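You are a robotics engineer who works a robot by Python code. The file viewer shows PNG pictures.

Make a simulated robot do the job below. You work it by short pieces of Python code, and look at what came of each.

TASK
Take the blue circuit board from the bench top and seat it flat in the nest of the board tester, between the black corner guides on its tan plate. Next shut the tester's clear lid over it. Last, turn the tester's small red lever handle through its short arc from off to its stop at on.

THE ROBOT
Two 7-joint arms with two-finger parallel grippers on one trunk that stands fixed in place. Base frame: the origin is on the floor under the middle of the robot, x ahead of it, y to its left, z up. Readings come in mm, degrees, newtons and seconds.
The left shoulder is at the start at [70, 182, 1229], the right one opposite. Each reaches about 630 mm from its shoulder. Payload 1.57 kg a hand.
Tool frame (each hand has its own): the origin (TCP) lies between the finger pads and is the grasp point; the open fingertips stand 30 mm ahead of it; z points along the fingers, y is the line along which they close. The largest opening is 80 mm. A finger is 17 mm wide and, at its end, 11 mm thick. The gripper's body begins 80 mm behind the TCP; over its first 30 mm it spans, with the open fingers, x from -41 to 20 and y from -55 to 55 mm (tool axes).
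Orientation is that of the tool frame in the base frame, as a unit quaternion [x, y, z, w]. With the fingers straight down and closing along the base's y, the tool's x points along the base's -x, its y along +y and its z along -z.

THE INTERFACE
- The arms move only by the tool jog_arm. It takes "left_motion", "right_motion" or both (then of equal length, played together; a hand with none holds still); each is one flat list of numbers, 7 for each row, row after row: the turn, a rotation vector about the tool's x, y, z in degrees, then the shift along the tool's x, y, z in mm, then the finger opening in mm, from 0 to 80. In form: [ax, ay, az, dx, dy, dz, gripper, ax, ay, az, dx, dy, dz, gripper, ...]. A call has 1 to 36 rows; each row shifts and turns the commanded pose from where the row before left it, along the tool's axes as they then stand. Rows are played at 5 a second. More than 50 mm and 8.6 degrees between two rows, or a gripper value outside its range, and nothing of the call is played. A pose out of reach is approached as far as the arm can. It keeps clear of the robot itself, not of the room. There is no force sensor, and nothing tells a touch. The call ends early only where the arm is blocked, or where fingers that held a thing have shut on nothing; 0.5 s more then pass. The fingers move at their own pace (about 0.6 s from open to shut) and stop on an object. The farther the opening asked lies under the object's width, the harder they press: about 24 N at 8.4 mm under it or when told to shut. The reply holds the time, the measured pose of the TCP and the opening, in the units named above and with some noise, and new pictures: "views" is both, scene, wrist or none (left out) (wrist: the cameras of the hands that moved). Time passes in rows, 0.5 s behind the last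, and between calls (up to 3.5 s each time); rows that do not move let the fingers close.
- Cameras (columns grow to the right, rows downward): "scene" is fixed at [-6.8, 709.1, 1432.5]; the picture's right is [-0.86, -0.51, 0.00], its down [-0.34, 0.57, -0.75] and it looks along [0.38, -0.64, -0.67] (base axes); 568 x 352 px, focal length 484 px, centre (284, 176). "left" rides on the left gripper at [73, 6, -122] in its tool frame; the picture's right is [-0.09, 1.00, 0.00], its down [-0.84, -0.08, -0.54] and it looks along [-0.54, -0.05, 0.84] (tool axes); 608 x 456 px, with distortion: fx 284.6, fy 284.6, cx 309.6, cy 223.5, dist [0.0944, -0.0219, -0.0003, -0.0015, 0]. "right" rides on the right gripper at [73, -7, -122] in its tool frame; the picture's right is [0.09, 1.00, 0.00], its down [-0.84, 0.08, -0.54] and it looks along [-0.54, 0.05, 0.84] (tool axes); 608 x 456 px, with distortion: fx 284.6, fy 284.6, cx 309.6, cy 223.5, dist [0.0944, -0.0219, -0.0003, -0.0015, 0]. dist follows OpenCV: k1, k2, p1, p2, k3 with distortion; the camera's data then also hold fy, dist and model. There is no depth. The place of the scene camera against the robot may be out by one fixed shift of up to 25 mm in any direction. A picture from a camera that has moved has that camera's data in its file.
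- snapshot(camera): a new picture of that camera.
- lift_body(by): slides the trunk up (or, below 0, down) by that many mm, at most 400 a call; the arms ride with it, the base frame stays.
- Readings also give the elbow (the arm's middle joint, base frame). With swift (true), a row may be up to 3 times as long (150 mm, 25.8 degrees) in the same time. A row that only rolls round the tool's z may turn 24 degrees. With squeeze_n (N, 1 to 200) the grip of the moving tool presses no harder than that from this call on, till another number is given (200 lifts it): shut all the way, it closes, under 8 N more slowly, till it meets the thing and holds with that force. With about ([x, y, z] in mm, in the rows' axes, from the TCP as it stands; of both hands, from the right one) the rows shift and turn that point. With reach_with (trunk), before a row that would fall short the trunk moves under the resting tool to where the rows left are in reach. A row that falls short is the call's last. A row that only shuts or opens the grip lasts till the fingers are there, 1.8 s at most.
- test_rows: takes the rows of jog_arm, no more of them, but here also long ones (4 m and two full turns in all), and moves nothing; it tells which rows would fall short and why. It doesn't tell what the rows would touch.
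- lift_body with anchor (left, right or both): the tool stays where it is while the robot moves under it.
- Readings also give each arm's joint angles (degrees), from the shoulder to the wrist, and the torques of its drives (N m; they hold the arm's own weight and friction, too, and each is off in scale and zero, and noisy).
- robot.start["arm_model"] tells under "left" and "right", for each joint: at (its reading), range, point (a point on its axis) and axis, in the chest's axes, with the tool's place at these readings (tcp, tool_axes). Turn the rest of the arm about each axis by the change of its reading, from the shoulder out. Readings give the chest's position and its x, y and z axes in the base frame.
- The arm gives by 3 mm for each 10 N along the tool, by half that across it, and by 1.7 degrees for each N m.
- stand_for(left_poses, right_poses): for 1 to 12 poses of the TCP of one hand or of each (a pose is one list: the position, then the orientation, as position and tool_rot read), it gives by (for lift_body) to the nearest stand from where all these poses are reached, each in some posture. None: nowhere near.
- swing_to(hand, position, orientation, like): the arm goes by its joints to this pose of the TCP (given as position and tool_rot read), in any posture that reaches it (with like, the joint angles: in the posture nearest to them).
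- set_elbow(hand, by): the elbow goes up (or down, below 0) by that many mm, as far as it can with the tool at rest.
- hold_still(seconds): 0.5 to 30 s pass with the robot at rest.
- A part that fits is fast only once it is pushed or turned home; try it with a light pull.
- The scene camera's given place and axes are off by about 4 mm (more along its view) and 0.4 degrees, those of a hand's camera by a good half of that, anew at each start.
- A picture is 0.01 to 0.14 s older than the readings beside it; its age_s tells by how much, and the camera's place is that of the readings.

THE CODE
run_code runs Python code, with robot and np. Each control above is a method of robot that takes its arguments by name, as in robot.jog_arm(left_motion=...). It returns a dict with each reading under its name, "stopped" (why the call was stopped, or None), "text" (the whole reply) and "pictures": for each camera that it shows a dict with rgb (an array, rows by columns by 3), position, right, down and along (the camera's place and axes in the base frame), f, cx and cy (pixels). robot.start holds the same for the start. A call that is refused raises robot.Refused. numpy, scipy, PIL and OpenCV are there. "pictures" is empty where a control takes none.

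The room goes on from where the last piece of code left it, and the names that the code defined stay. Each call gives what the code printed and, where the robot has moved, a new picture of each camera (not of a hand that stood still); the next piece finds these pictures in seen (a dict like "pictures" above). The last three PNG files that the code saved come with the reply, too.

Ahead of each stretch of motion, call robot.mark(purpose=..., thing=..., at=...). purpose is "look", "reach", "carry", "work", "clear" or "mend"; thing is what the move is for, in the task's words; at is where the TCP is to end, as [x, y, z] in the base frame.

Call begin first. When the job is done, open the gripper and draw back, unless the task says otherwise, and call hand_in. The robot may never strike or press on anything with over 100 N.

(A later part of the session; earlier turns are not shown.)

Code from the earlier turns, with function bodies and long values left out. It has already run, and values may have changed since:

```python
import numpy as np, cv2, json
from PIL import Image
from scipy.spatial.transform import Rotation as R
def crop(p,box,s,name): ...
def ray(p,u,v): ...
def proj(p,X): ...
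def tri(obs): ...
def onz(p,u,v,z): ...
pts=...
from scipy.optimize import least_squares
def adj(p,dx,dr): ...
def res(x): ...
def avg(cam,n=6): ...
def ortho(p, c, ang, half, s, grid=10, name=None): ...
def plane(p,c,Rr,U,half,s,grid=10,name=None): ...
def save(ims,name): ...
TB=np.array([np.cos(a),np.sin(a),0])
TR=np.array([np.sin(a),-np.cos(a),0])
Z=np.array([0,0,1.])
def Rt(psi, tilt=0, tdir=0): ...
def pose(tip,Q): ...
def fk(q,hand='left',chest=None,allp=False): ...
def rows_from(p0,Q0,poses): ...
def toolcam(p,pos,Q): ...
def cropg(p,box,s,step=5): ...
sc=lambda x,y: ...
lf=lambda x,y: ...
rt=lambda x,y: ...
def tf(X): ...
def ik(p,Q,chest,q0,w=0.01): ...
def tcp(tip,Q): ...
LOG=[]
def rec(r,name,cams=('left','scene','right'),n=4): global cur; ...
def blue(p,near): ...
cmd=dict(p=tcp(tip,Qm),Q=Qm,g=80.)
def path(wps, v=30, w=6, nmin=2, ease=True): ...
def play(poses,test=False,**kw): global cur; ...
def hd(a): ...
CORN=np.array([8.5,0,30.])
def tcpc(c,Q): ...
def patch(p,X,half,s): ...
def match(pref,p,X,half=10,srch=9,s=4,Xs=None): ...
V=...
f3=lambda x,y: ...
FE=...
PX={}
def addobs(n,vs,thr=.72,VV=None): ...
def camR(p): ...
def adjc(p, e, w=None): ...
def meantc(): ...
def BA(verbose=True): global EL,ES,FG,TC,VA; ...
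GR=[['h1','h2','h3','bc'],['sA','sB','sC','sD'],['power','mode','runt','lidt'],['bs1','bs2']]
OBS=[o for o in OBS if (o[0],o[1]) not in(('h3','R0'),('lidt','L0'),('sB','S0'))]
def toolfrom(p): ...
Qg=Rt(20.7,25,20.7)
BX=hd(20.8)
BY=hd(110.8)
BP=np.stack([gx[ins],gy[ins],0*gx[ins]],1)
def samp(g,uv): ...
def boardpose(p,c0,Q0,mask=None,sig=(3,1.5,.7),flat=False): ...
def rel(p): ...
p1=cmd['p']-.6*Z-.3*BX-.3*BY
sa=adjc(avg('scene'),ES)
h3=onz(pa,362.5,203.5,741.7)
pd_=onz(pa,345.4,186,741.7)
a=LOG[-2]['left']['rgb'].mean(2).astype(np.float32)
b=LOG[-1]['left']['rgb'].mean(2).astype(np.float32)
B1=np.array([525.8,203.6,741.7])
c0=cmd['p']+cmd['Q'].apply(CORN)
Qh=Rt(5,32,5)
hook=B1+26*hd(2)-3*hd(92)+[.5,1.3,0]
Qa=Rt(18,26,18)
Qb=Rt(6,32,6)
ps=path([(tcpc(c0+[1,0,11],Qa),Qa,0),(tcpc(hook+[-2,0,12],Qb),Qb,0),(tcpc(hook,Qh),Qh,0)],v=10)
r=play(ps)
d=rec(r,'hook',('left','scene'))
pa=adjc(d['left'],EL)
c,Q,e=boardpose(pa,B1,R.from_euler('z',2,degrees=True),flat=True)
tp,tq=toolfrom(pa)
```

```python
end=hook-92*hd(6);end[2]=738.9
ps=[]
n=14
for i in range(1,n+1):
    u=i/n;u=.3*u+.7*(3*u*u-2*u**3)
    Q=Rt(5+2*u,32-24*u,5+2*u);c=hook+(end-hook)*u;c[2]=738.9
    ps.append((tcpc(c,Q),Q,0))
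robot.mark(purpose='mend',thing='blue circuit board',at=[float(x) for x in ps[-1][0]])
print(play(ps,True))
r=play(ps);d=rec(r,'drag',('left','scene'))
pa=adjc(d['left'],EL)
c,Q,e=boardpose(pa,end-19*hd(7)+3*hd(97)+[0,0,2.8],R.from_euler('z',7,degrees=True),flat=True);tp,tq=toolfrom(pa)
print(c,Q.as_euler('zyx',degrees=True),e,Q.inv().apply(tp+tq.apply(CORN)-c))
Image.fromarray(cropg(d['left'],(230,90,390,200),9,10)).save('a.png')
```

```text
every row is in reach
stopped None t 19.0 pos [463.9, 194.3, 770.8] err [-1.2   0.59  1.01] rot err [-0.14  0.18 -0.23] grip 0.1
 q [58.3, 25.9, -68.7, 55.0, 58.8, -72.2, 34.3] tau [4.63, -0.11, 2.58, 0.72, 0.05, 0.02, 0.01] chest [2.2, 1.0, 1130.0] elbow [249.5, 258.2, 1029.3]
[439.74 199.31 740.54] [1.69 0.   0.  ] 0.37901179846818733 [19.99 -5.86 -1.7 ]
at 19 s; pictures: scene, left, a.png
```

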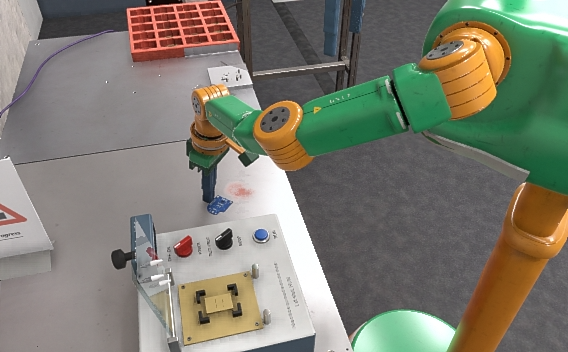

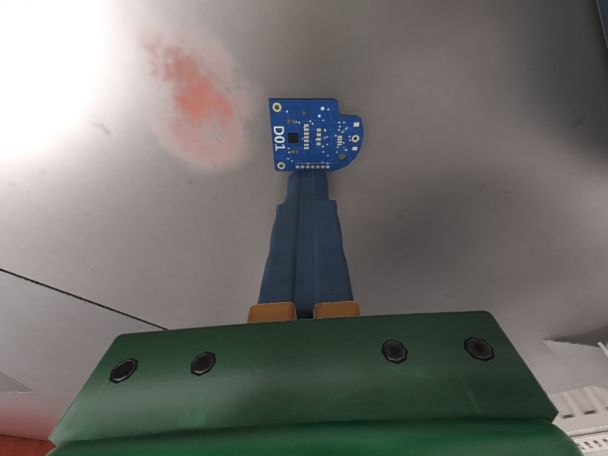

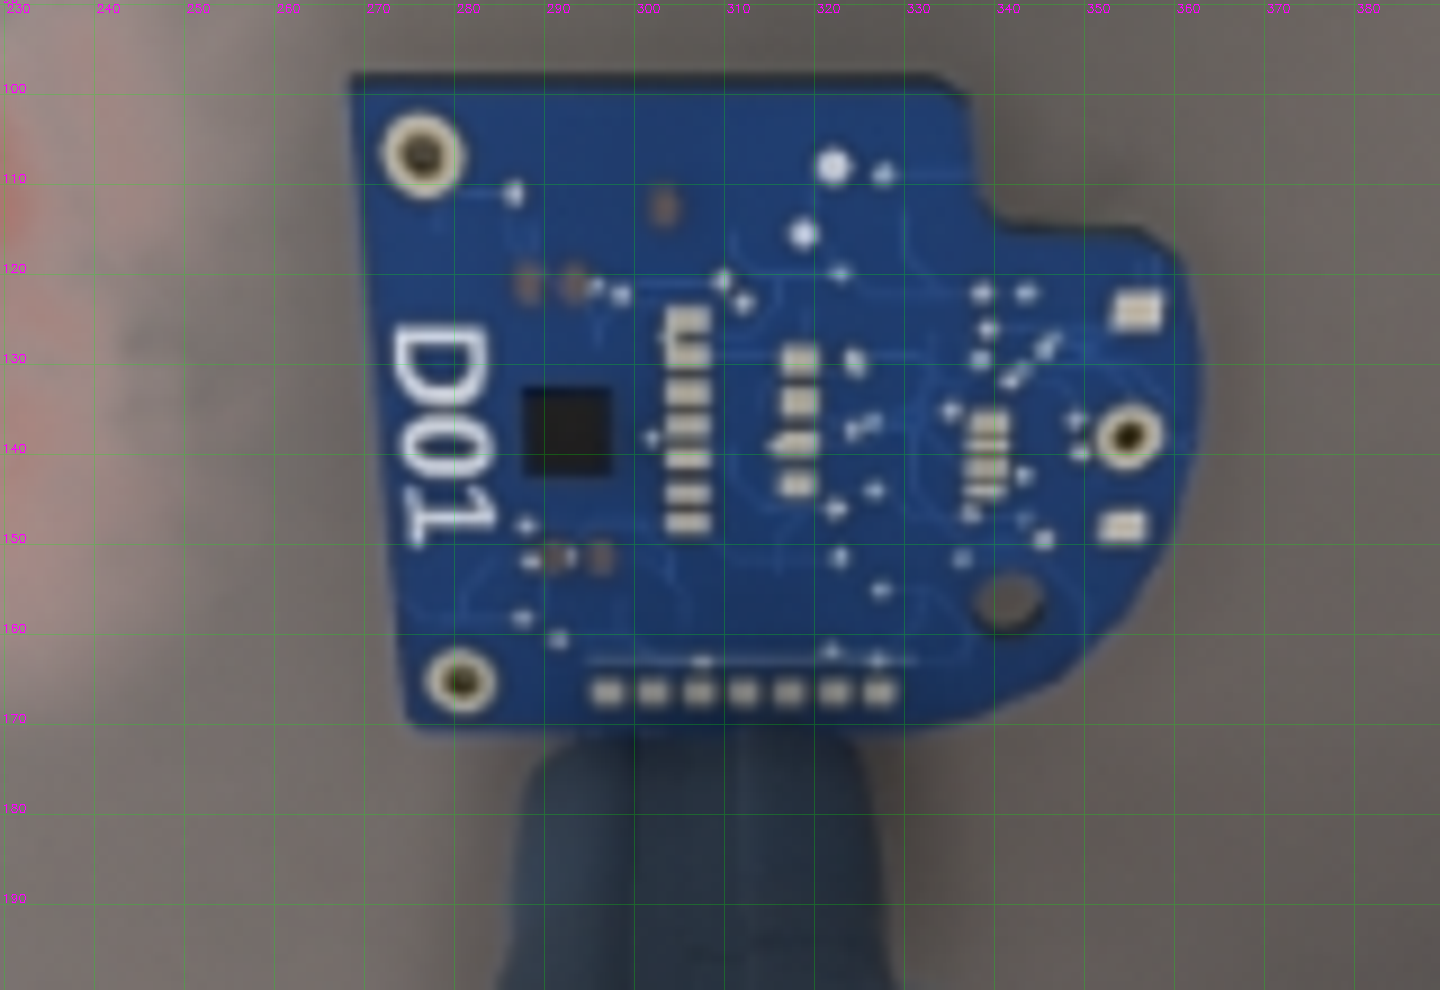

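```python
B2=c.copy();B2[2]=741.3;QB2=Q
G2=B2-3*hd(91.7);G2[2]=739.7
Qs=Rt(91.7)
robot.mark(purpose='reach',thing='blue circuit board',at=[float(x) for x in tcp(G2,Qs)])
Qa=Rt(12,7,7);Qb=Rt(70,1,7)
ps=path([(tcpc(end+[3,0,11],Qa),Qa,0),(tcp(G2+[4,0,17],Qb),Qb,50),(tcp(G2+[0.5,0,4],Qs),Qs,50)],v=8,w=7)
print(len(ps),play(ps,True))
r=play(ps);d=rec(r,'side',('left','scene'))
TIP=np.array([0,0,30.])
def rel2(p,c0,Q0,flat=True):
    pa=adjc(p,EL);c,Q,e=boardpose(pa,c0,Q0,flat=flat);tp,tq=toolfrom(pa)
    print('tip in board frame',Q.inv().apply(tp+tq.apply(TIP)-c),'abs',tp+tq.apply(TIP),'board',c,Q.as_euler('zyx',degrees=True),round(e,2),'tool y in board',np.degrees(Q.inv().apply(tq.apply([0,1,0]))))
    return c,Q,tp,tq
_=rel2(d['left'],B2,QB2);_=rel2(d['left'],B2,QB2,False)
Image.fromarray(cropg(d['left'],(230,120,390,230),9,10)).save('a.png')
```

```text
15 every row is in reach
stopped None t 22.3 pos [439.9, 195.8, 774.3] err [-0.43 -0.52  0.6 ] rot err [-0.24  0.08 -0.08] grip 49.8
 q [55.6, 24.1, -58.7, 53.0, 56.3, -82.7, 113.9] tau [4.47, 0.89, 2.88, 1.38, 0.01, 0.05, 0.03] chest [2.8, 1.2, 1129.6] elbow [246.1, 255.9, 1022.9]
tip in board frame [ 0.12 -1.35  1.8 ] abs [440.49 196.   742.92] board [440.3  197.35 741.12] [2.51 0.   0.  ] 0.36 tool y in board [-57.29   0.81   0.03]
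tip in board frame [ 0.12 -1.55  2.31] abs [440.49 196.   742.92] board [440.32 197.57 740.63] [ 2.45 -0.48  0.55] 0.36 tool y in board [-57.29   0.75   0.53]
at 22 s; pictures: scene, left, a.png
```

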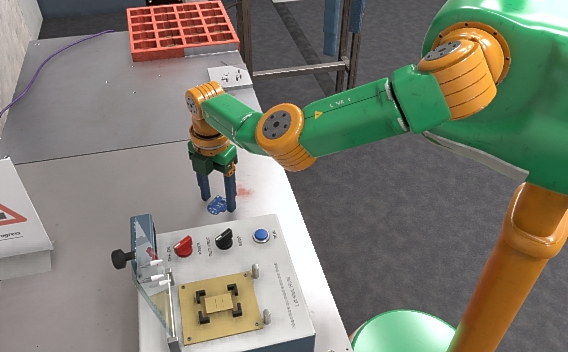

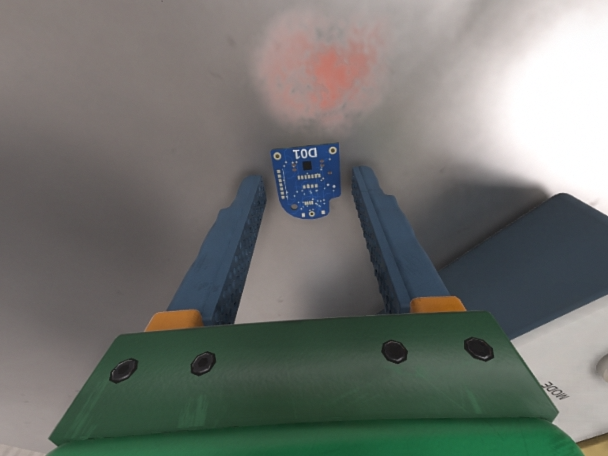

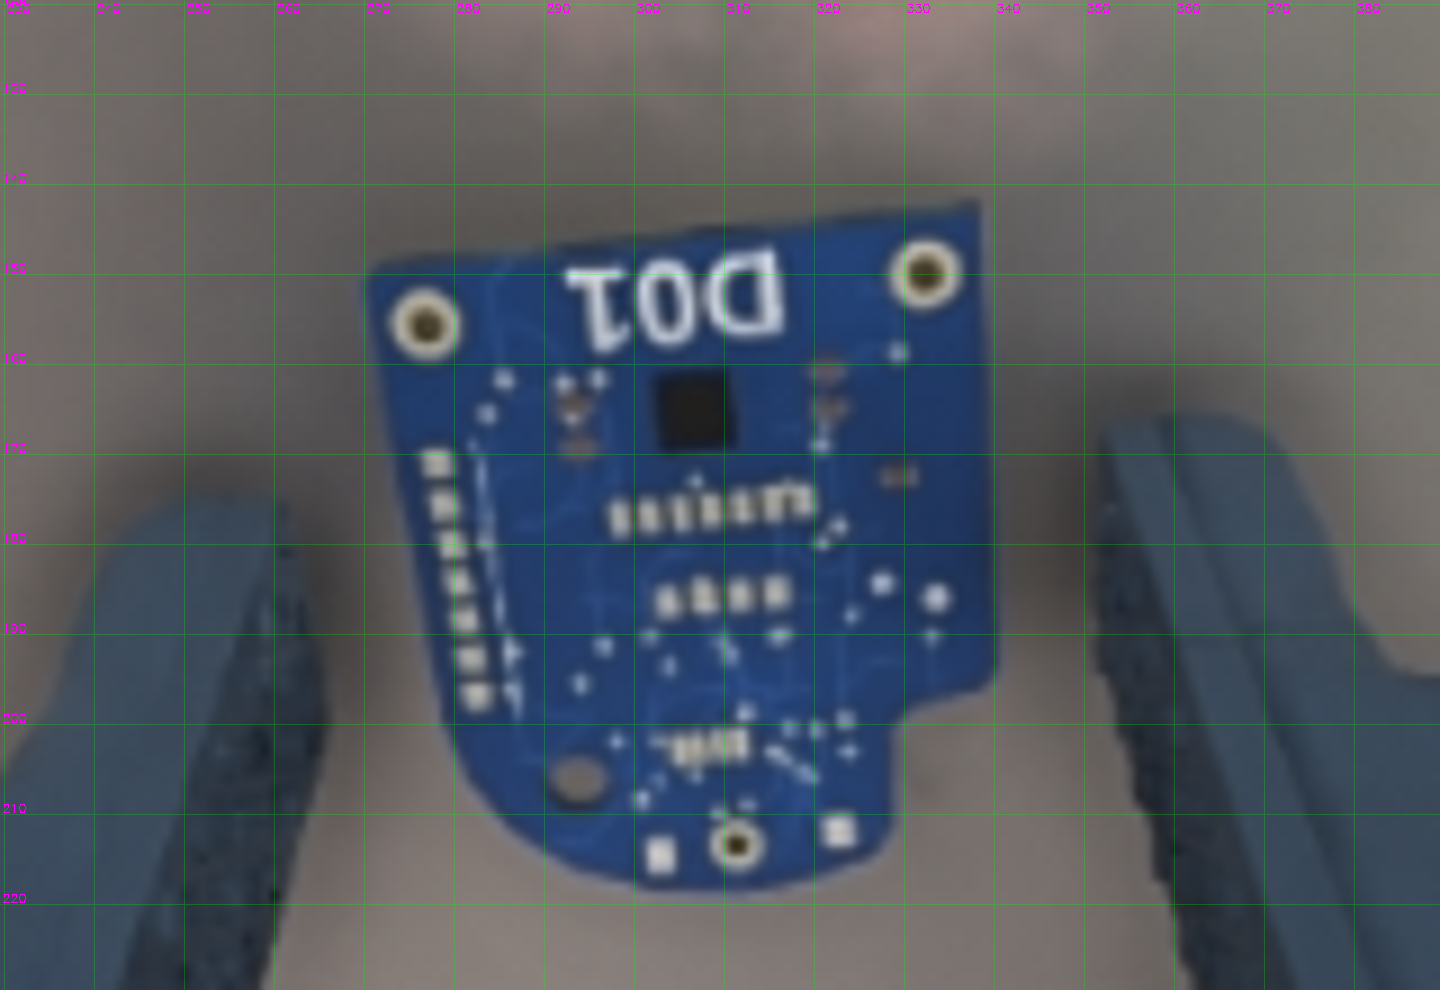

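```python
Qs=Rt(92.4)
p1=cmd['p']-4.6*Z-1.8*hd(92.4)
ps=path([(p1,Qs,45)],nmin=3)+[(p1,Qs,45),(p1,Qs,32),(p1,Qs,32)]
r=play(ps,squeeze_n=4);d=rec(r,'grip2',('left',))
_=rel2(d['left'],B2,QB2);_=rel2(d['left'],B2,QB2,False)
Image.fromarray(cropg(d['left'],(230,120,390,230),9,10)).save('a.png')
```

```text
stopped None t 24.7 pos [439.7, 193.5, 770.8] err [-0.71 -1.02  1.7 ] rot err [-0.   -0.    0.19] grip 37.8
 q [55.3, 23.3, -58.7, 52.2, 55.7, -82.2, 114.9] tau [3.47, -0.35, 1.97, 0.65, 0.33, -0.13, 0.01] chest [2.0, 1.1, 1129.6] elbow [245.3, 252.3, 1019.8]
tip in board frame [-0.02 -4.15 -1.99] abs [439.74 192.84 739.21] board [439.56 196.99 741.2 ] [2.75 0.   0.  ] 0.43 tool y in board [-57.29   0.3   -0.02]
tip in board frame [-0.07 -4.61 -1.  ] abs [439.74 192.84 739.21] board [439.58 197.44 740.29] [ 2.66 -0.59  0.99] 0.43 tool y in board [-57.29   0.21   0.62]
at 25 s; pictures: scene, left, a.png
```

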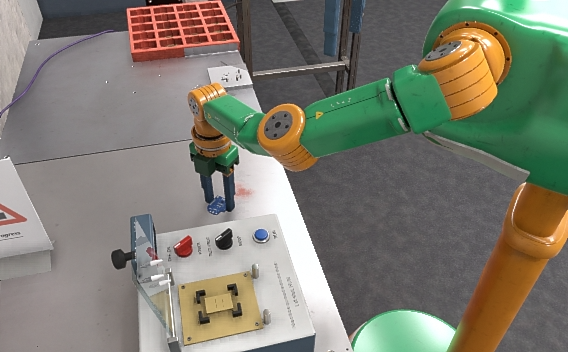

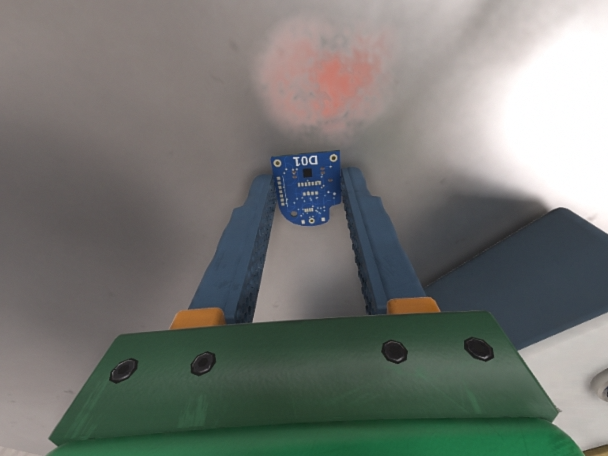

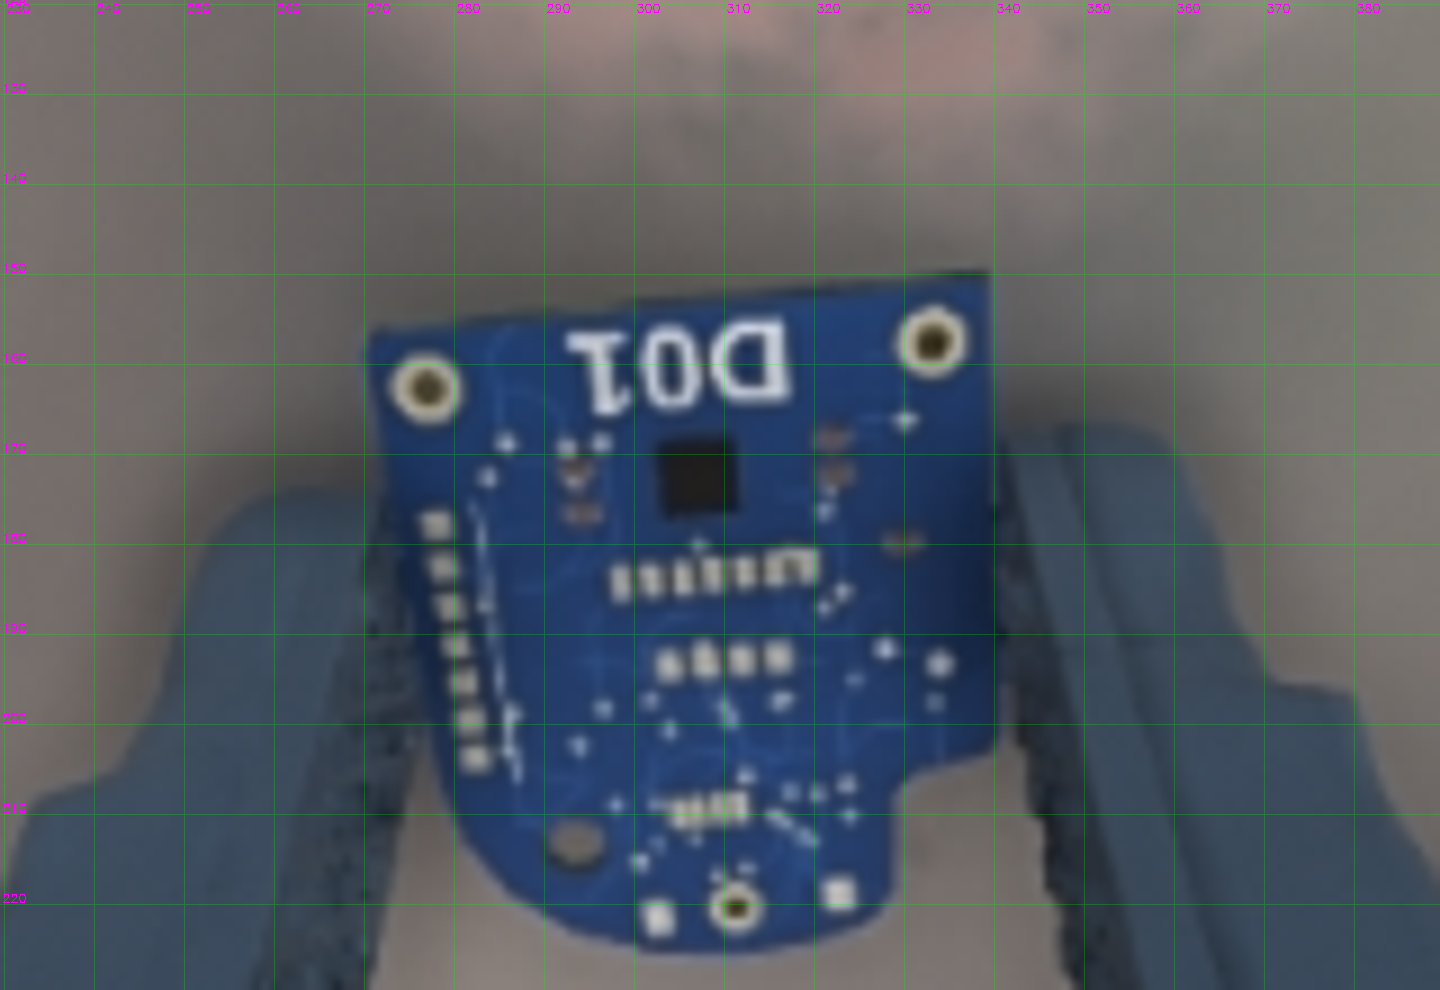

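```python
N1=np.array([271.2,414.5,820.5])
robot.mark(purpose='carry',thing='blue circuit board',at=[float(x) for x in N1-4.2*TB+30*Z])
r=play(path([(cmd['p']+18*Z,Qs,32)],nmin=3));d=rec(r,'lift',('left',))
_=rel2(d['left'],B2+17*Z,QB2);_=rel2(d['left'],B2+17*Z,QB2,False)
```

```text
stopped None t 25.7 pos [441.4, 195.1, 786.7] err [ 0.99  0.58 -0.4 ] rot err [-0.16 -0.    0.19] grip 37.8
 q [56.4, 25.3, -57.8, 56.7, 56.3, -85.8, 116.5] tau [4.95, 0.8, 2.97, 1.37, -0.01, -0.05, 0.04] chest [2.7, 1.2, 1129.6] elbow [246.8, 255.4, 1022.5]
tip in board frame [-0.03 -4.2  -1.89] abs [442.05 194.77 756.53] board [441.87 198.97 758.42] [2.86 0.   0.  ] 0.41 tool y in board [-57.29   0.32   0.01]
tip in board frame [-0.07 -4.6  -1.04] abs [442.05 194.77 756.53] board [441.89 199.35 757.64] [ 2.81 -0.4   0.92] 0.41 tool y in board [-57.29   0.27   0.45]
at 26 s; pictures: scene, left
```

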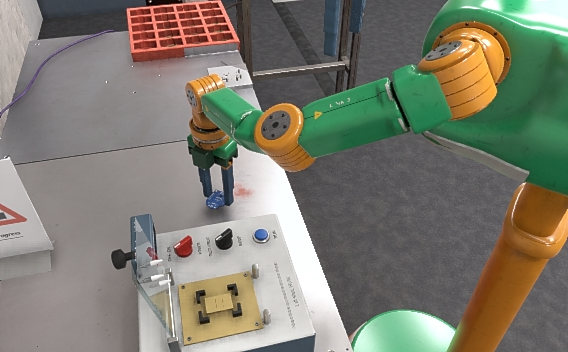

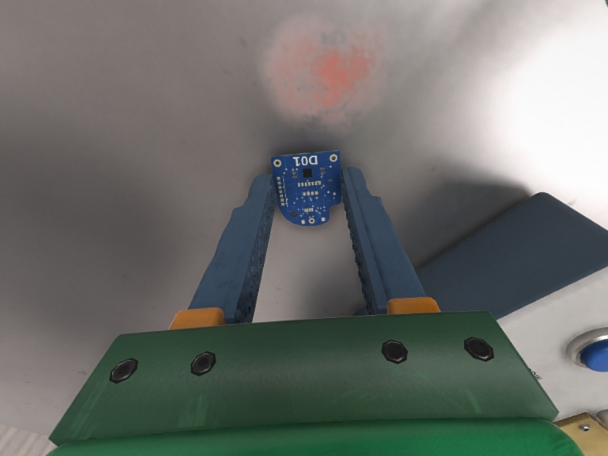

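```python
Qn=Rt(44.7)
over=N1-4.3*TB+22*Z
wp=[(tcp([428,215,850],Rt(84)),Rt(84),32),(tcp([350,300,878],Rt(62)),Rt(62),32),(tcp(over+[8,-14,26],Rt(47)),Rt(47),32),(tcp(over,Qn),Qn,32)]
ps=path(wp,v=22);print(len(ps));t=play(ps,True);print(t)
if 'every row' in t:
    r=play(ps);d=rec(r,'over',('left','scene'))
    QBn=R.from_euler('z',-45,degrees=True)
    _=rel2(d['left'],N1+23.6*Z,QBn)
    Image.fromarray(cropg(d['left'],(200,70,410,250),7,10)).save('a.png')
```

```text
20
every row is in reach
stopped None t 30.0 pos [268.6, 412.8, 872.1] err [ 0.45  1.33 -0.4 ] rot err [-0.02  0.36  0.07] grip 37.8
 q [38.7, 97.1, -55.9, 99.7, 92.6, -72.6, 48.9] tau [1.79, 4.07, 4.17, -0.01, -0.04, 0.06, 0.04] chest [1.8, 3.5, 1129.4] elbow [75.5, 400.6, 1140.8]
tip in board frame [-0.03 -4.46 -1.26] abs [268.36 414.18 841.49] board [271.52 417.33 842.76] [-44.81  -0.     0.  ] 0.44 tool y in board [-57.29   0.31   0.22]
at 30 s; pictures: scene, left, a.png
```

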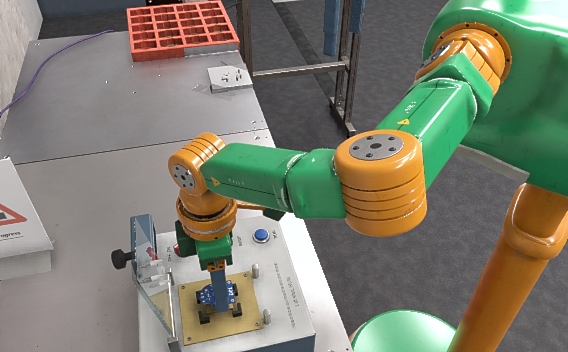

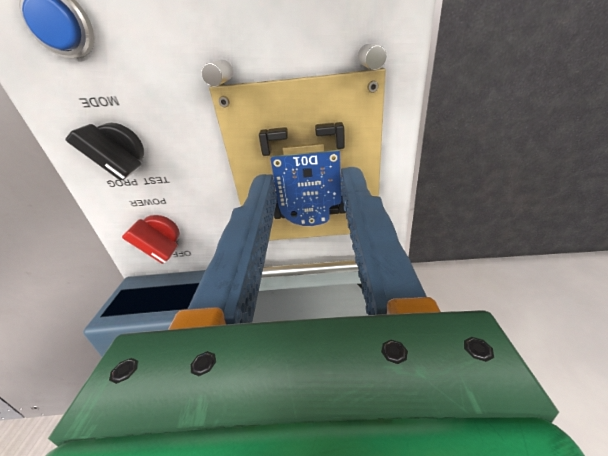

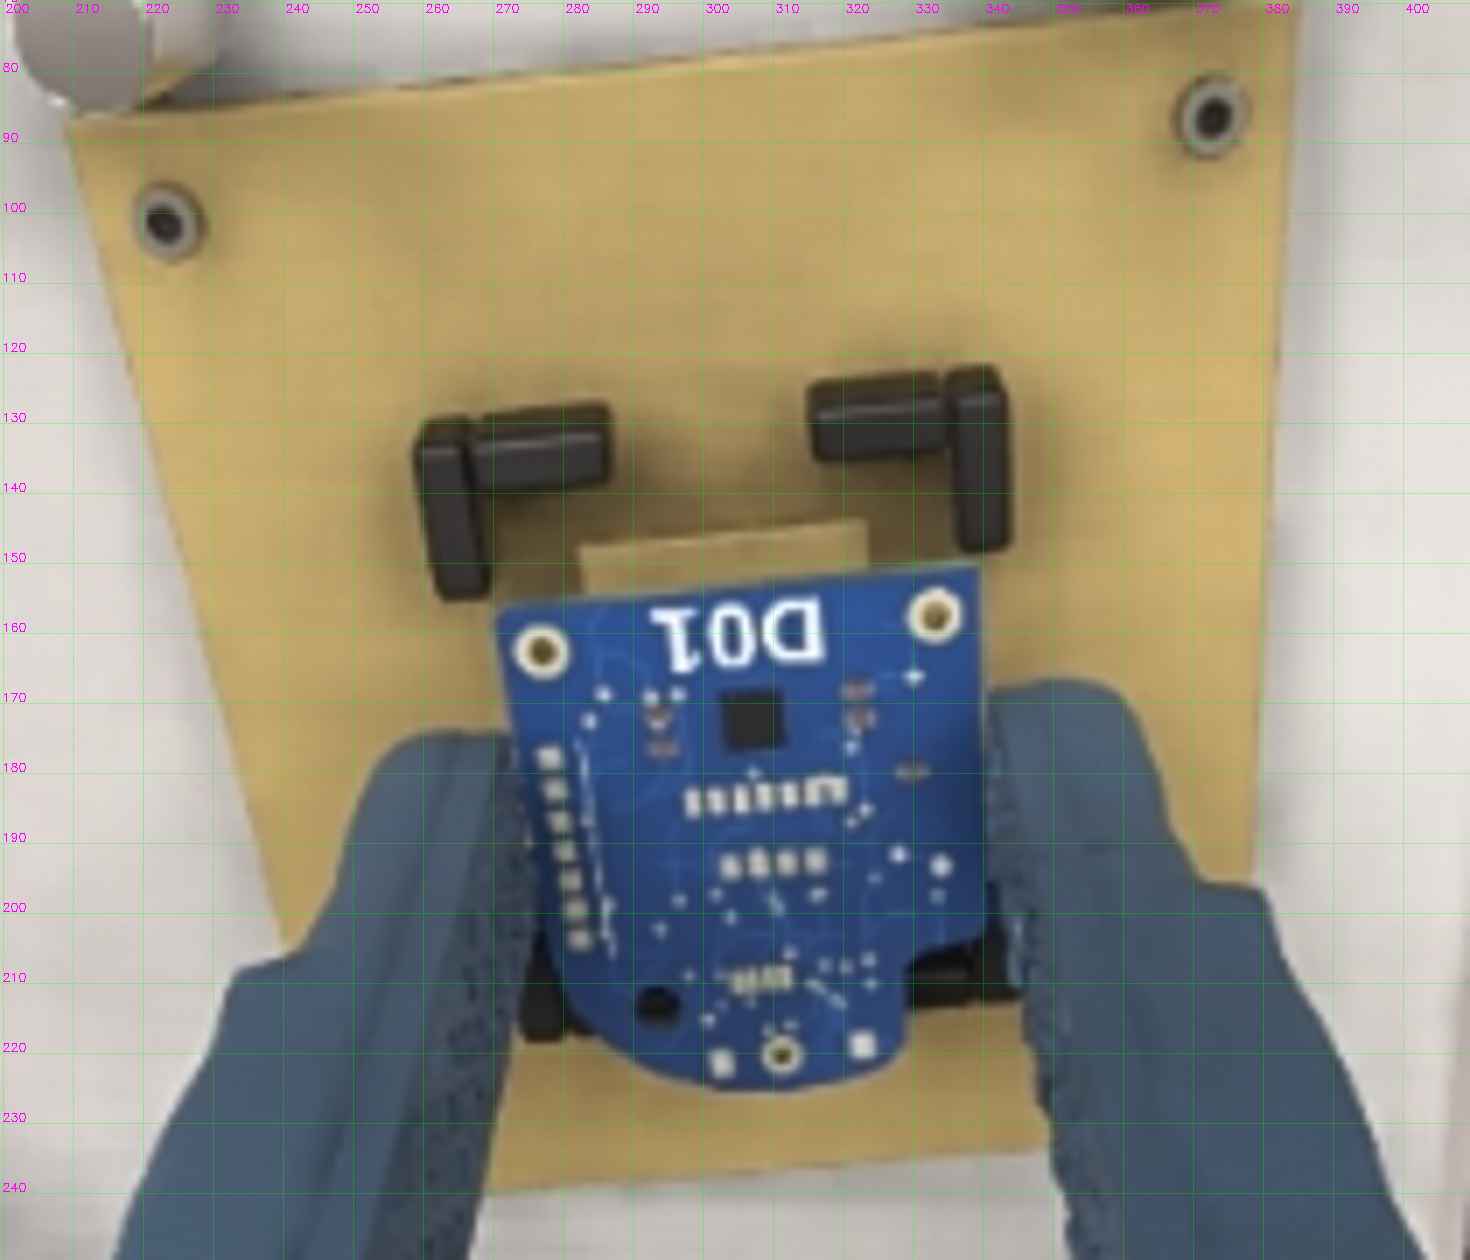

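```python
V['L5']=d['left'];VA['L5']=adjc(V['L5'],EL)
for n in('sA','sB','mode','power'):
    ref=FE[n][0]
    FE[n]=(ref,onz(VA[ref],*[o[2] for o in OBS if o[:2]==(n,ref)][0],PX[n][2]),FE[n][2]);addobs(n,['L5'],VV=VA)
FE['testprog']=('L5',onz(VA['L5'],152,180,810.8),7);PX['testprog']=FE['testprog'][1];addobs('testprog',['L5','L0','L1','S0'],VV=VA)
GR[2].append('testprog')
BA()
save([ortho(VA[v],N1,44.8,35,11,5) for v in('L5','L1')],'a.png')
```

```text
sA ['L5 0.95']
sB ['L5 0.78']
mode ['L5 0.97']
power ['L5 0.97']
testprog ['L0 0.91', 'L1 0.89', 'S0 0.76']
{'L': array([ 1.27,  1.96, -1.72, -0.13,  0.21, -0.02]), 'R': array([-1.33, -0.79,  5.62, -0.04, -0.13, -0.13]), 'S': array([ 1.67,  6.98,  6.06, -0.34,  0.36, -0.23])} [ 0.99 -0.01  0.08] 
sd [0.32 0.39 0.95 0.1  0.1  0.08]
{'L0': [-0.13, 0.49, -0.31, 0.08, 0.03, -0.01], 'L1': [-0.53, 0.19, -0.57, -0.02, 0.05, 0.01], 'L2': [0.75, 0.32, 0.35, 0.03, -0.11, 0.05], 'L3': [-0.07, -0.09, -0.18, -0.0, 0.01, -0.01], 'R0': [-0.07, 0.11, -0.45, -0.02, 0.03, 0.02], 'R1': [0.13, -0.25, 0.21, -0.01, -0.04, -0.02], 'L4': [0.23, -0.64, -0.04, -0.03, -0.01, -0.03], 'L5': [-0.32, -0.12, 1.0, -0.01, 0.02, -0.03]}
h1 [502.24 156.12 741.2 ] [1.  0.4 1.1] L1:0.2 L2:0.1 L3:0.1 R0:0.2 R1:0.1 L4:0.1
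h2 [531.32 167.09 741.23] [1.08 0.44 1.09] L0:0.1 L1:0.1 L2:0.1 L3:0.0 R0:0.2 R1:0.1 S0:0.1 L4:0.0
h3 [502.78 198.52 741.24] [0.96 0.46 1.08] L0:0.1 L1:0.1 L2:0.1 L3:0.1 R1:0.0 S0:0.2 L4:0.1
bc [509.57 177.89 741.23] [1.   0.43 1.09] L0:0.2 L1:0.1 L2:0.1 L3:0.1 R0:0.2 R1:0.0 S0:0.2 L4:0.1
bs1 [495.88 -24.86 738.99] [1.31 0.78 1.58] L0:0.2 L1:0.1 L2:0.1 R0:0.1 R1:0.0 S0:0.2
bs2 [535.9  -71.51 739.  ] [1.47 0.99 1.6 ] L0:0.0 L1:0.1 L2:0.0 S0:0.2
run [290.79 272.36 812.9 ] [0.69 0.41 1.21] L0:0.2 L1:0.1 R0:0.1 R1:0.1
power [363.77 344.06 809.34] [0.74 0.42 1.1 ] L0:0.2 L1:0.1 R0:0.1 R1:0.4 S0:0.3 L5:0.2
mode [316.69 297.26 809.42] [0.68 0.39 1.1 ] L0:0.2 L1:0.1 R0:0.1 R1:0.2 S0:0.1 L5:0.1
runt [274.96 255.6  809.41] [0.69 0.41 1.11] L0:0.1 L1:0.1 R0:0.1 R1:0.0
pad [270.87 414.52 818.39] [0.66 0.51 1.28] L0:0.2 L1:0.1 R0:0.1 S0:0.1
sA [268.26 351.3  813.58] [0.64 0.4  1.2 ] L0:0.3 L1:0.2 R0:0.3 R1:0.2 S0:0.4 L5:0.4
sC [273.93 479.8  813.73] [0.67 0.62 1.21] L0:0.2 L1:0.3 R0:0.1 S0:0.3
sD [335.76 418.65 813.66] [0.71 0.52 1.2 ] L0:0.1 L1:0.2 R0:0.2 R1:0.2 S0:0.1
sB [216.08 412.36 813.66] [0.65 0.56 1.21] L0:9.5 L5:0.8
testprog [346.02 339.14 809.41] [0.73 0.41 1.11] L5:0.1 L0:0.1 L1:0.1 S0:0.2
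at 30 s; pictures: a.png
```

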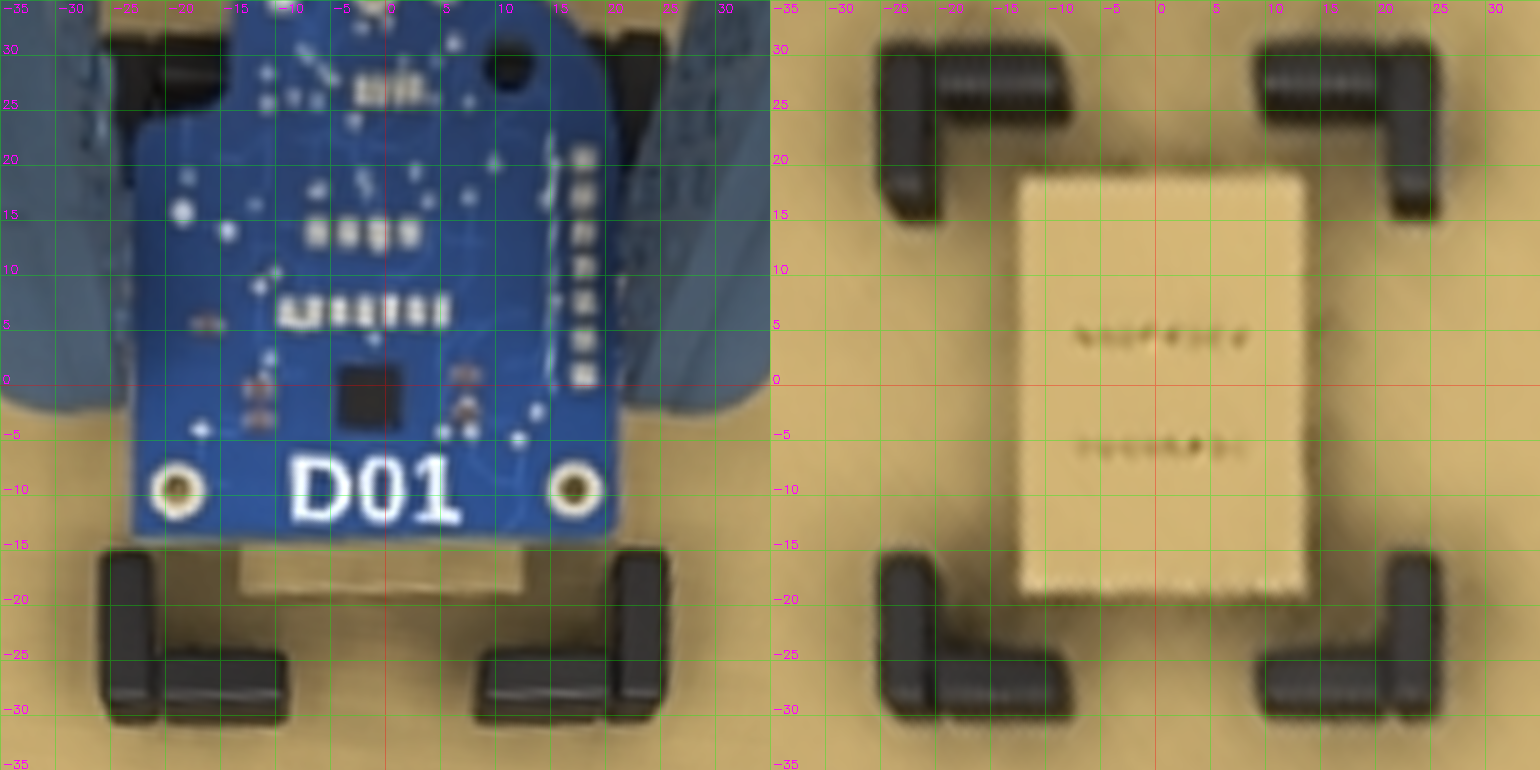

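```python
OBS=[o for o in OBS if o[0]!='sB']
def opx(v,x,y,c=N1):return proj(VA[v],c+x*TR+y*TB)[0]
for n,a,b,old in(('pFL',(-13.1,-19.0),(-12.5,-19.0),'padB'),('pFR',(12.6,-19.0),(13.7,-19.0),'padA')):
    PX[n]=N1+a[0]*TR+a[1]*TB;OBS+=[(n,'L5',opx('L5',*a)),(n,'L1',opx('L1',*b)),(n,'S0',np.array(pts[old][0][1:])),(n,'R0',np.array(pts[old][2][1:]))]
GR.append(['pad','pFL','pFR'])
FE['sB']=('L5',onz(VA['L5'],372.8,86.2,814),5);PX['sB']=FE['sB'][1];addobs('sB',['L5','L0','S0','R0'],VV=VA)
BA()
```

```text
sB ['L0 0.73', 'S0 0.66', 'R0 0.90']
{'L': array([ 1.25,  2.14, -2.06, -0.08,  0.21, -0.01]), 'R': array([-1.14, -0.68,  4.94,  0.01, -0.12, -0.09]), 'S': array([ 1.78,  6.36,  8.14, -0.36,  0.37, -0.23])} [1.07 0.   0.11] 
sd [0.31 0.39 0.95 0.09 0.1  0.08]
{'L0': [-0.26, 0.36, 0.21, 0.08, 0.05, -0.0], 'L1': [-0.62, 0.13, -0.45, -0.03, 0.05, 0.01], 'L2': [0.68, 0.37, 0.41, 0.03, -0.1, 0.04], 'L3': [-0.14, 0.12, -0.18, 0.01, 0.02, 0.0], 'R0': [-0.05, 0.13, -0.52, -0.02, 0.03, 0.03], 'R1': [0.11, -0.26, 0.31, 0.0, -0.03, -0.02], 'L4': [0.13, -0.43, 0.03, -0.02, -0.01, -0.02], 'L5': [0.15, -0.42, 0.19, -0.03, -0.01, -0.05]}
h1 [501.4  156.22 741.98] [0.98 0.4  1.09] L1:0.2 L2:0.1 L3:0.1 R0:0.1 R1:0.1 L4:0.1
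h2 [530.37 167.15 742.  ] [1.07 0.43 1.08] L0:0.0 L1:0.1 L2:0.1 L3:0.0 R0:0.2 R1:0.1 S0:0.0 L4:0.1
h3 [501.95 198.48 742.01] [0.95 0.46 1.07] L0:0.1 L1:0.1 L2:0.1 L3:0.1 R1:0.1 S0:0.2 L4:0.1
bc [508.7  177.92 742.  ] [0.99 0.43 1.08] L0:0.1 L1:0.1 L2:0.1 L3:0.0 R0:0.2 R1:0.0 S0:0.2 L4:0.1
bs1 [495.1  -24.66 739.53] [1.29 0.77 1.57] L0:0.1 L1:0.1 L2:0.0 R0:0.0 R1:0.1 S0:0.2
bs2 [535.06 -71.26 739.54] [1.45 0.98 1.58] L0:0.1 L1:0.1 L2:0.1 S0:0.1
run [290.14 272.4  814.12] [0.68 0.4  1.17] L0:0.2 L1:0.1 R0:0.2 R1:0.1
power [362.93 343.83 810.58] [0.71 0.41 1.05] L0:0.1 L1:0.0 R0:0.1 R1:0.4 S0:0.3 L5:0.1
mode [316.1  297.34 810.66] [0.67 0.38 1.05] L0:0.2 L1:0.1 R0:0.1 R1:0.2 S0:0.2 L5:0.1
runt [274.34 255.67 810.65] [0.67 0.4  1.06] L0:0.1 L1:0.1 R0:0.1 R1:0.0
pad [270.2  414.09 820.5 ] [0.64 0.49 1.14] L0:0.0 L1:0.1 R0:0.2 S0:0.3
sA [267.8  351.08 815.27] [0.63 0.39 1.11] L0:0.0 L1:0.2 R0:0.2 R1:0.1 S0:0.5 L5:0.1
sC [273.31 479.28 815.4 ] [0.65 0.6  1.12] L0:0.2 L1:0.2 R0:0.1 S0:0.3
sD [334.98 418.25 815.3 ] [0.68 0.51 1.11] L0:0.2 L1:0.2 R0:0.2 R1:0.2 S0:0.1
sB [207.81 411.62 815.34] [0.63 0.49 1.12] L5:0.1 L0:0.5 R0:0.3
testprog [345.25 338.93 810.66] [0.7  0.4  1.06] L5:0.0 L0:0.0 L1:0.1 S0:0.2
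pFL [248.75 409.89 820.58] [0.62 0.48 1.14] L5:0.2 L1:0.3 S0:0.1 R0:0.4
pFR [266.9  391.56 820.61] [0.63 0.44 1.14] L5:0.1 L1:0.2 S0:0.2 R0:0.3
at 30 s; pictures: none, as the robot has not moved
```

```python
BP=BP*1.0033
N2=(PX['pFL']+PX['pFR'])/2+19*TB;print(N2,np.degrees(np.arctan2(*(PX['pFR']-PX['pFL'])[1::-1])))
def inb(p,c0):
    c,Q,e=boardpose(p,c0,QBn,flat=True);tp,tq=toolfrom(p)
    print('tip in board',Q.inv().apply(tp+tq.apply(TIP)-c),'board - nest',[(c-N2)@TR,(c-N2)@TB,(c-N2)[2]],Q.as_euler('zyx',degrees=True),e);return c,Q
c,Q=inb(VA['L5'],N2+23*Z)
ims=[]
for v in('L5','L1'):
    im=ortho(VA[v],N2,44.8,35,11,5)
    cs=np.array([c+Q.apply([x,y,0])-N2 for x,y in((-19.05,-23.5),(19.05,-23.5),(19.05,23.5),(-19.05,23.5))])
    cv2.polylines(im,[np.round(np.stack([(cs@TR+35)*11,(35-cs@TB)*11],1)).astype(np.int32)],True,(255,255,0),1);ims.append(im)
save(ims,'a.png')
```

```text
[271.3  414.11 820.59] -45.286356084888254
tip in board [-0.01 -4.32 -1.53] board - nest [np.float64(-1.5583762928446303), np.float64(1.830014011193507), np.float64(23.131948504693128)] [-44.89  -0.     0.  ] 0.43562124169763194
at 30 s; pictures: a.png
```

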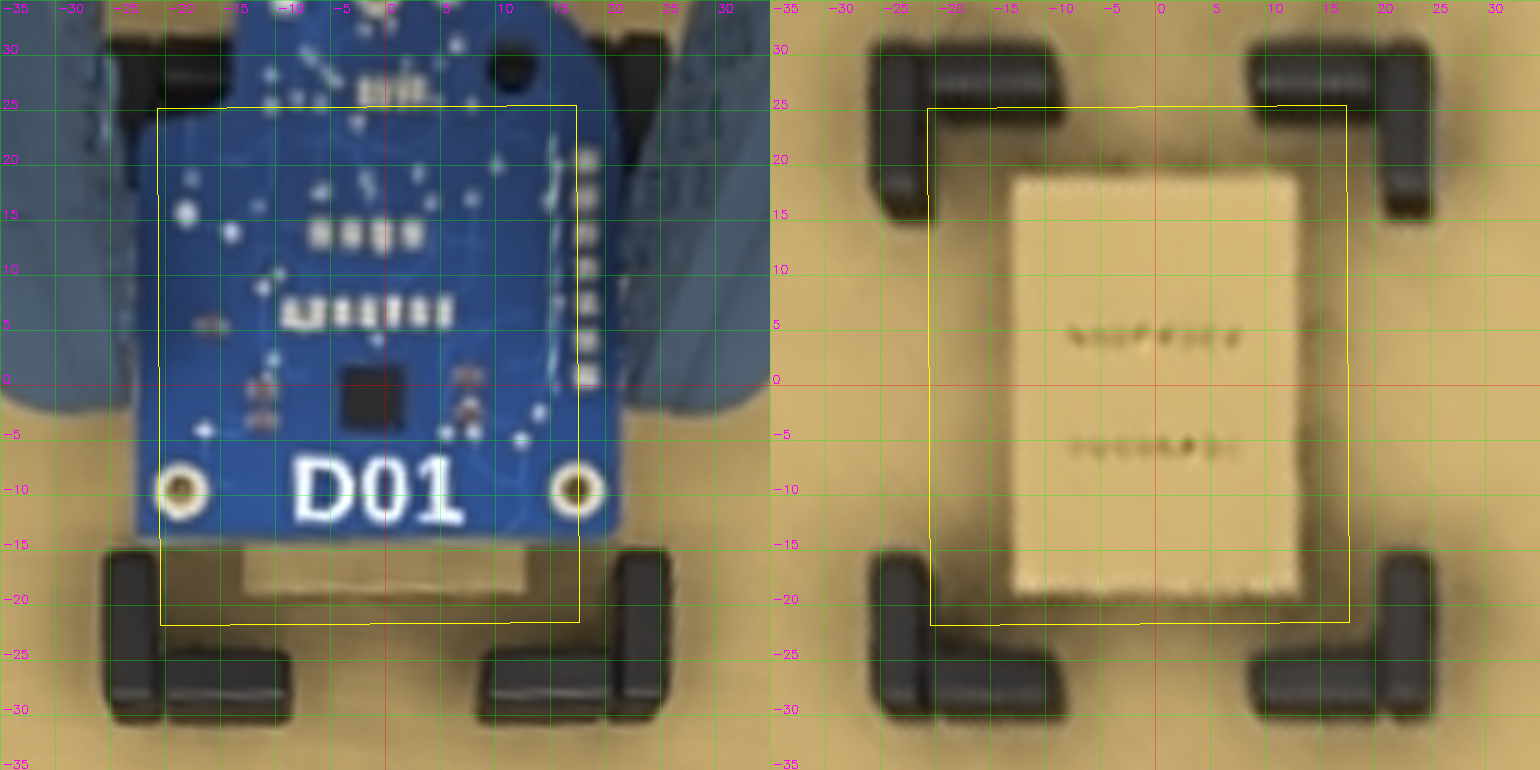

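```python
Qn=Rt(44.35)
r=play(path([(cmd['p']+1.55*TR-1.8*TB-16*Z,Qn,32)],nmin=4));d=rec(r,'over2',('left',))
def locate(p,extra=()):
    # pose of a hand picture against the tester, from flat features of picture L5
    pa=adjc(p,EL);Xs=[];us=[]
    F=[(PX['sA'],5),(PX['sB'],5),(PX['mode'],8),(PX['testprog'],7),(PX['power'],8),(N2-19*TR-25*TB+3.5*Z,7),(N2+19*TR-25*TB+3.5*Z,7)][:5]+list(extra)
    for X,h in F:
        uv,c=match(VA['L5'],pa,X,h,srch=5)
        if c>.8:Xs.append(X);us.append(uv)
    Xs=np.array(Xs);us=np.array(us)
    s=least_squares(lambda w:np.r_[((proj(adjc(p,EL,w),Xs)-us)/.15).ravel(),w/[1,1,1,.07,.07,.07]],np.zeros(6),loss='soft_l1')
    print('locate',len(Xs),s.x,np.abs(s.fun[:-6]).max()*.15);return adjc(p,EL,s.x)
pl=locate(d['left']);c,Q=inb(pl,N2+7*Z)
_=ortho(pl,N2+4*Z,44.8,35,14,5,'a.png')
```

```text
stopped None t 31.3 pos [267.4, 409.7, 856.9] err [-0.56  0.6   0.4 ] rot err [-0.15  0.06  0.06] grip 37.8
 q [37.1, 96.2, -57.9, 99.6, 91.6, -68.9, 49.2] tau [1.98, 3.53, 4.39, -0.27, 0.0, -0.09, -0.01] chest [1.7, 3.4, 1129.4] elbow [77.5, 403.7, 1139.9]
locate 5 [ 0.95  0.38  0.29  0.01 -0.03 -0.04] 0.11265489201062451
tip in board [ 0.01 -4.21 -1.73] board - nest [np.float64(-0.6067253659580839), np.float64(-0.8638027952242818), np.float64(7.010855305233349)] [-45.18  -0.     0.  ] 0.4385004622439385
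at 31 s; pictures: scene, left, a.png
```

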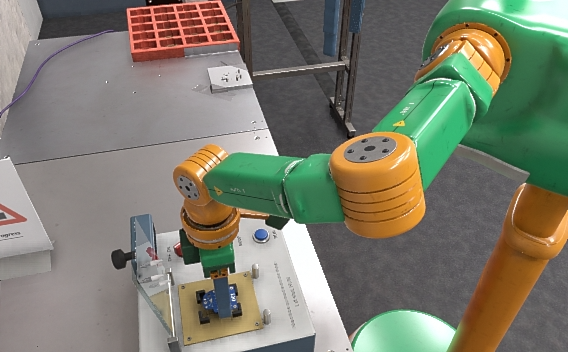

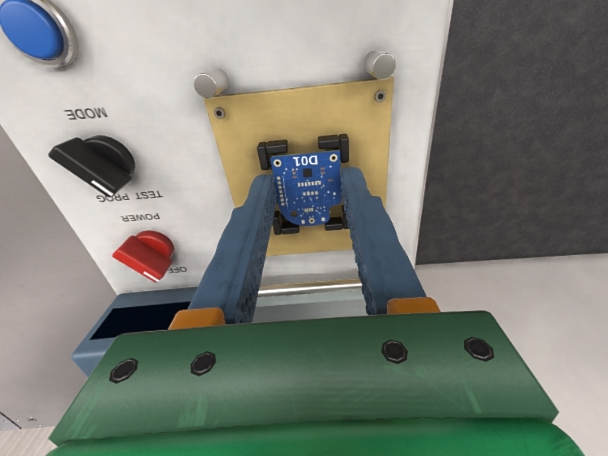

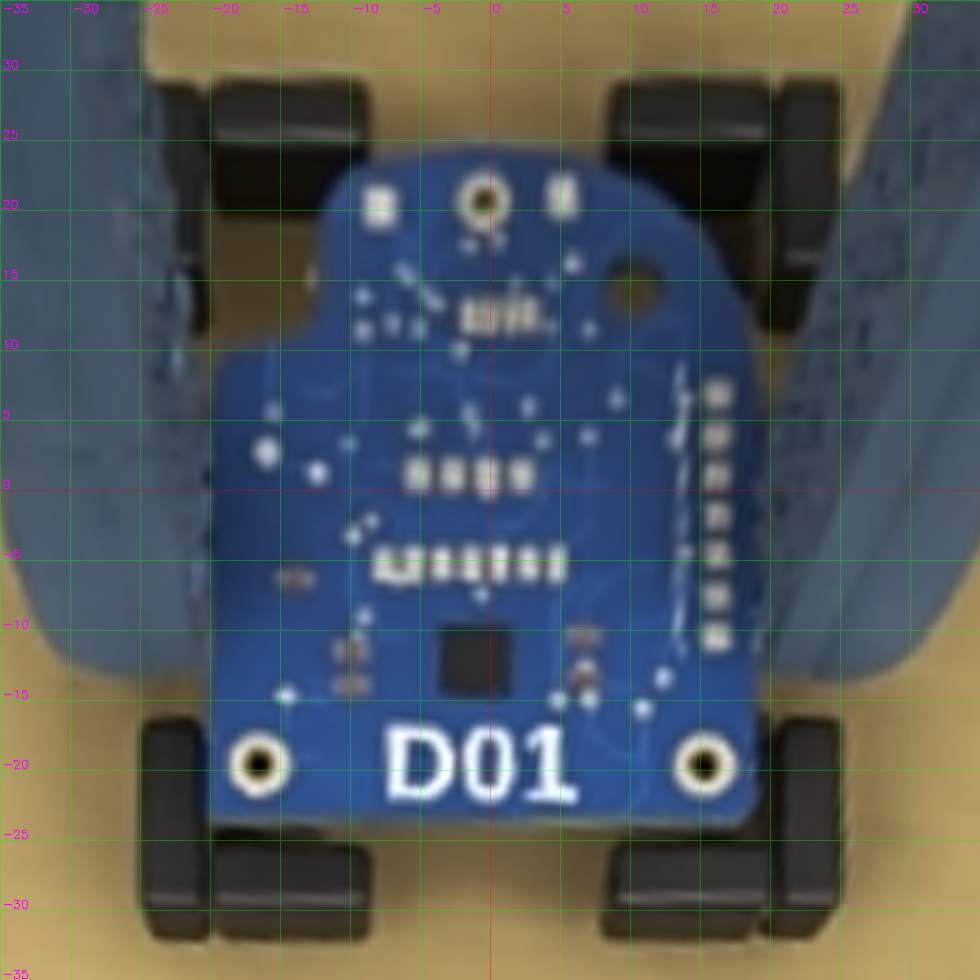

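```python
b=cmd['p']+.65*TR+.95*TB
r=play([(b-.8*Z,Qn,32),(b-2.2*Z,Qn,32),(b-4*Z,Qn,32),(b-5.5*Z,Qn,32)]);d=rec(r,'seat',('left',))
pl=locate(d['left']);c,Q=inb(pl,N2+2*Z)
_=ortho(pl,N2+1.6*Z,44.8,35,14,5,'a.png')
```

```text
stopped None t 32.3 pos [268.9, 410.1, 850.4] err [-0.2   0.79 -0.6 ] rot err [-0.15  0.06  0.06] grip 37.8
 q [36.7, 95.2, -58.3, 98.7, 91.0, -68.1, 49.2] tau [1.58, 4.06, 4.04, 0.11, 0.01, 0.06, 0.05] chest [1.8, 3.4, 1129.4] elbow [80.1, 399.6, 1137.5]
locate 5 [-0.24  1.18 -0.21  0.04  0.01 -0.02] 0.21999128483642494
tip in board [-0.   -4.29 -1.58] board - nest [np.float64(0.1137943834505326), np.float64(0.6762872912652445), np.float64(1.3175148848760045)] [-45.18  -0.     0.  ] 0.4375032610771859
at 32 s; pictures: scene, left, a.png
```

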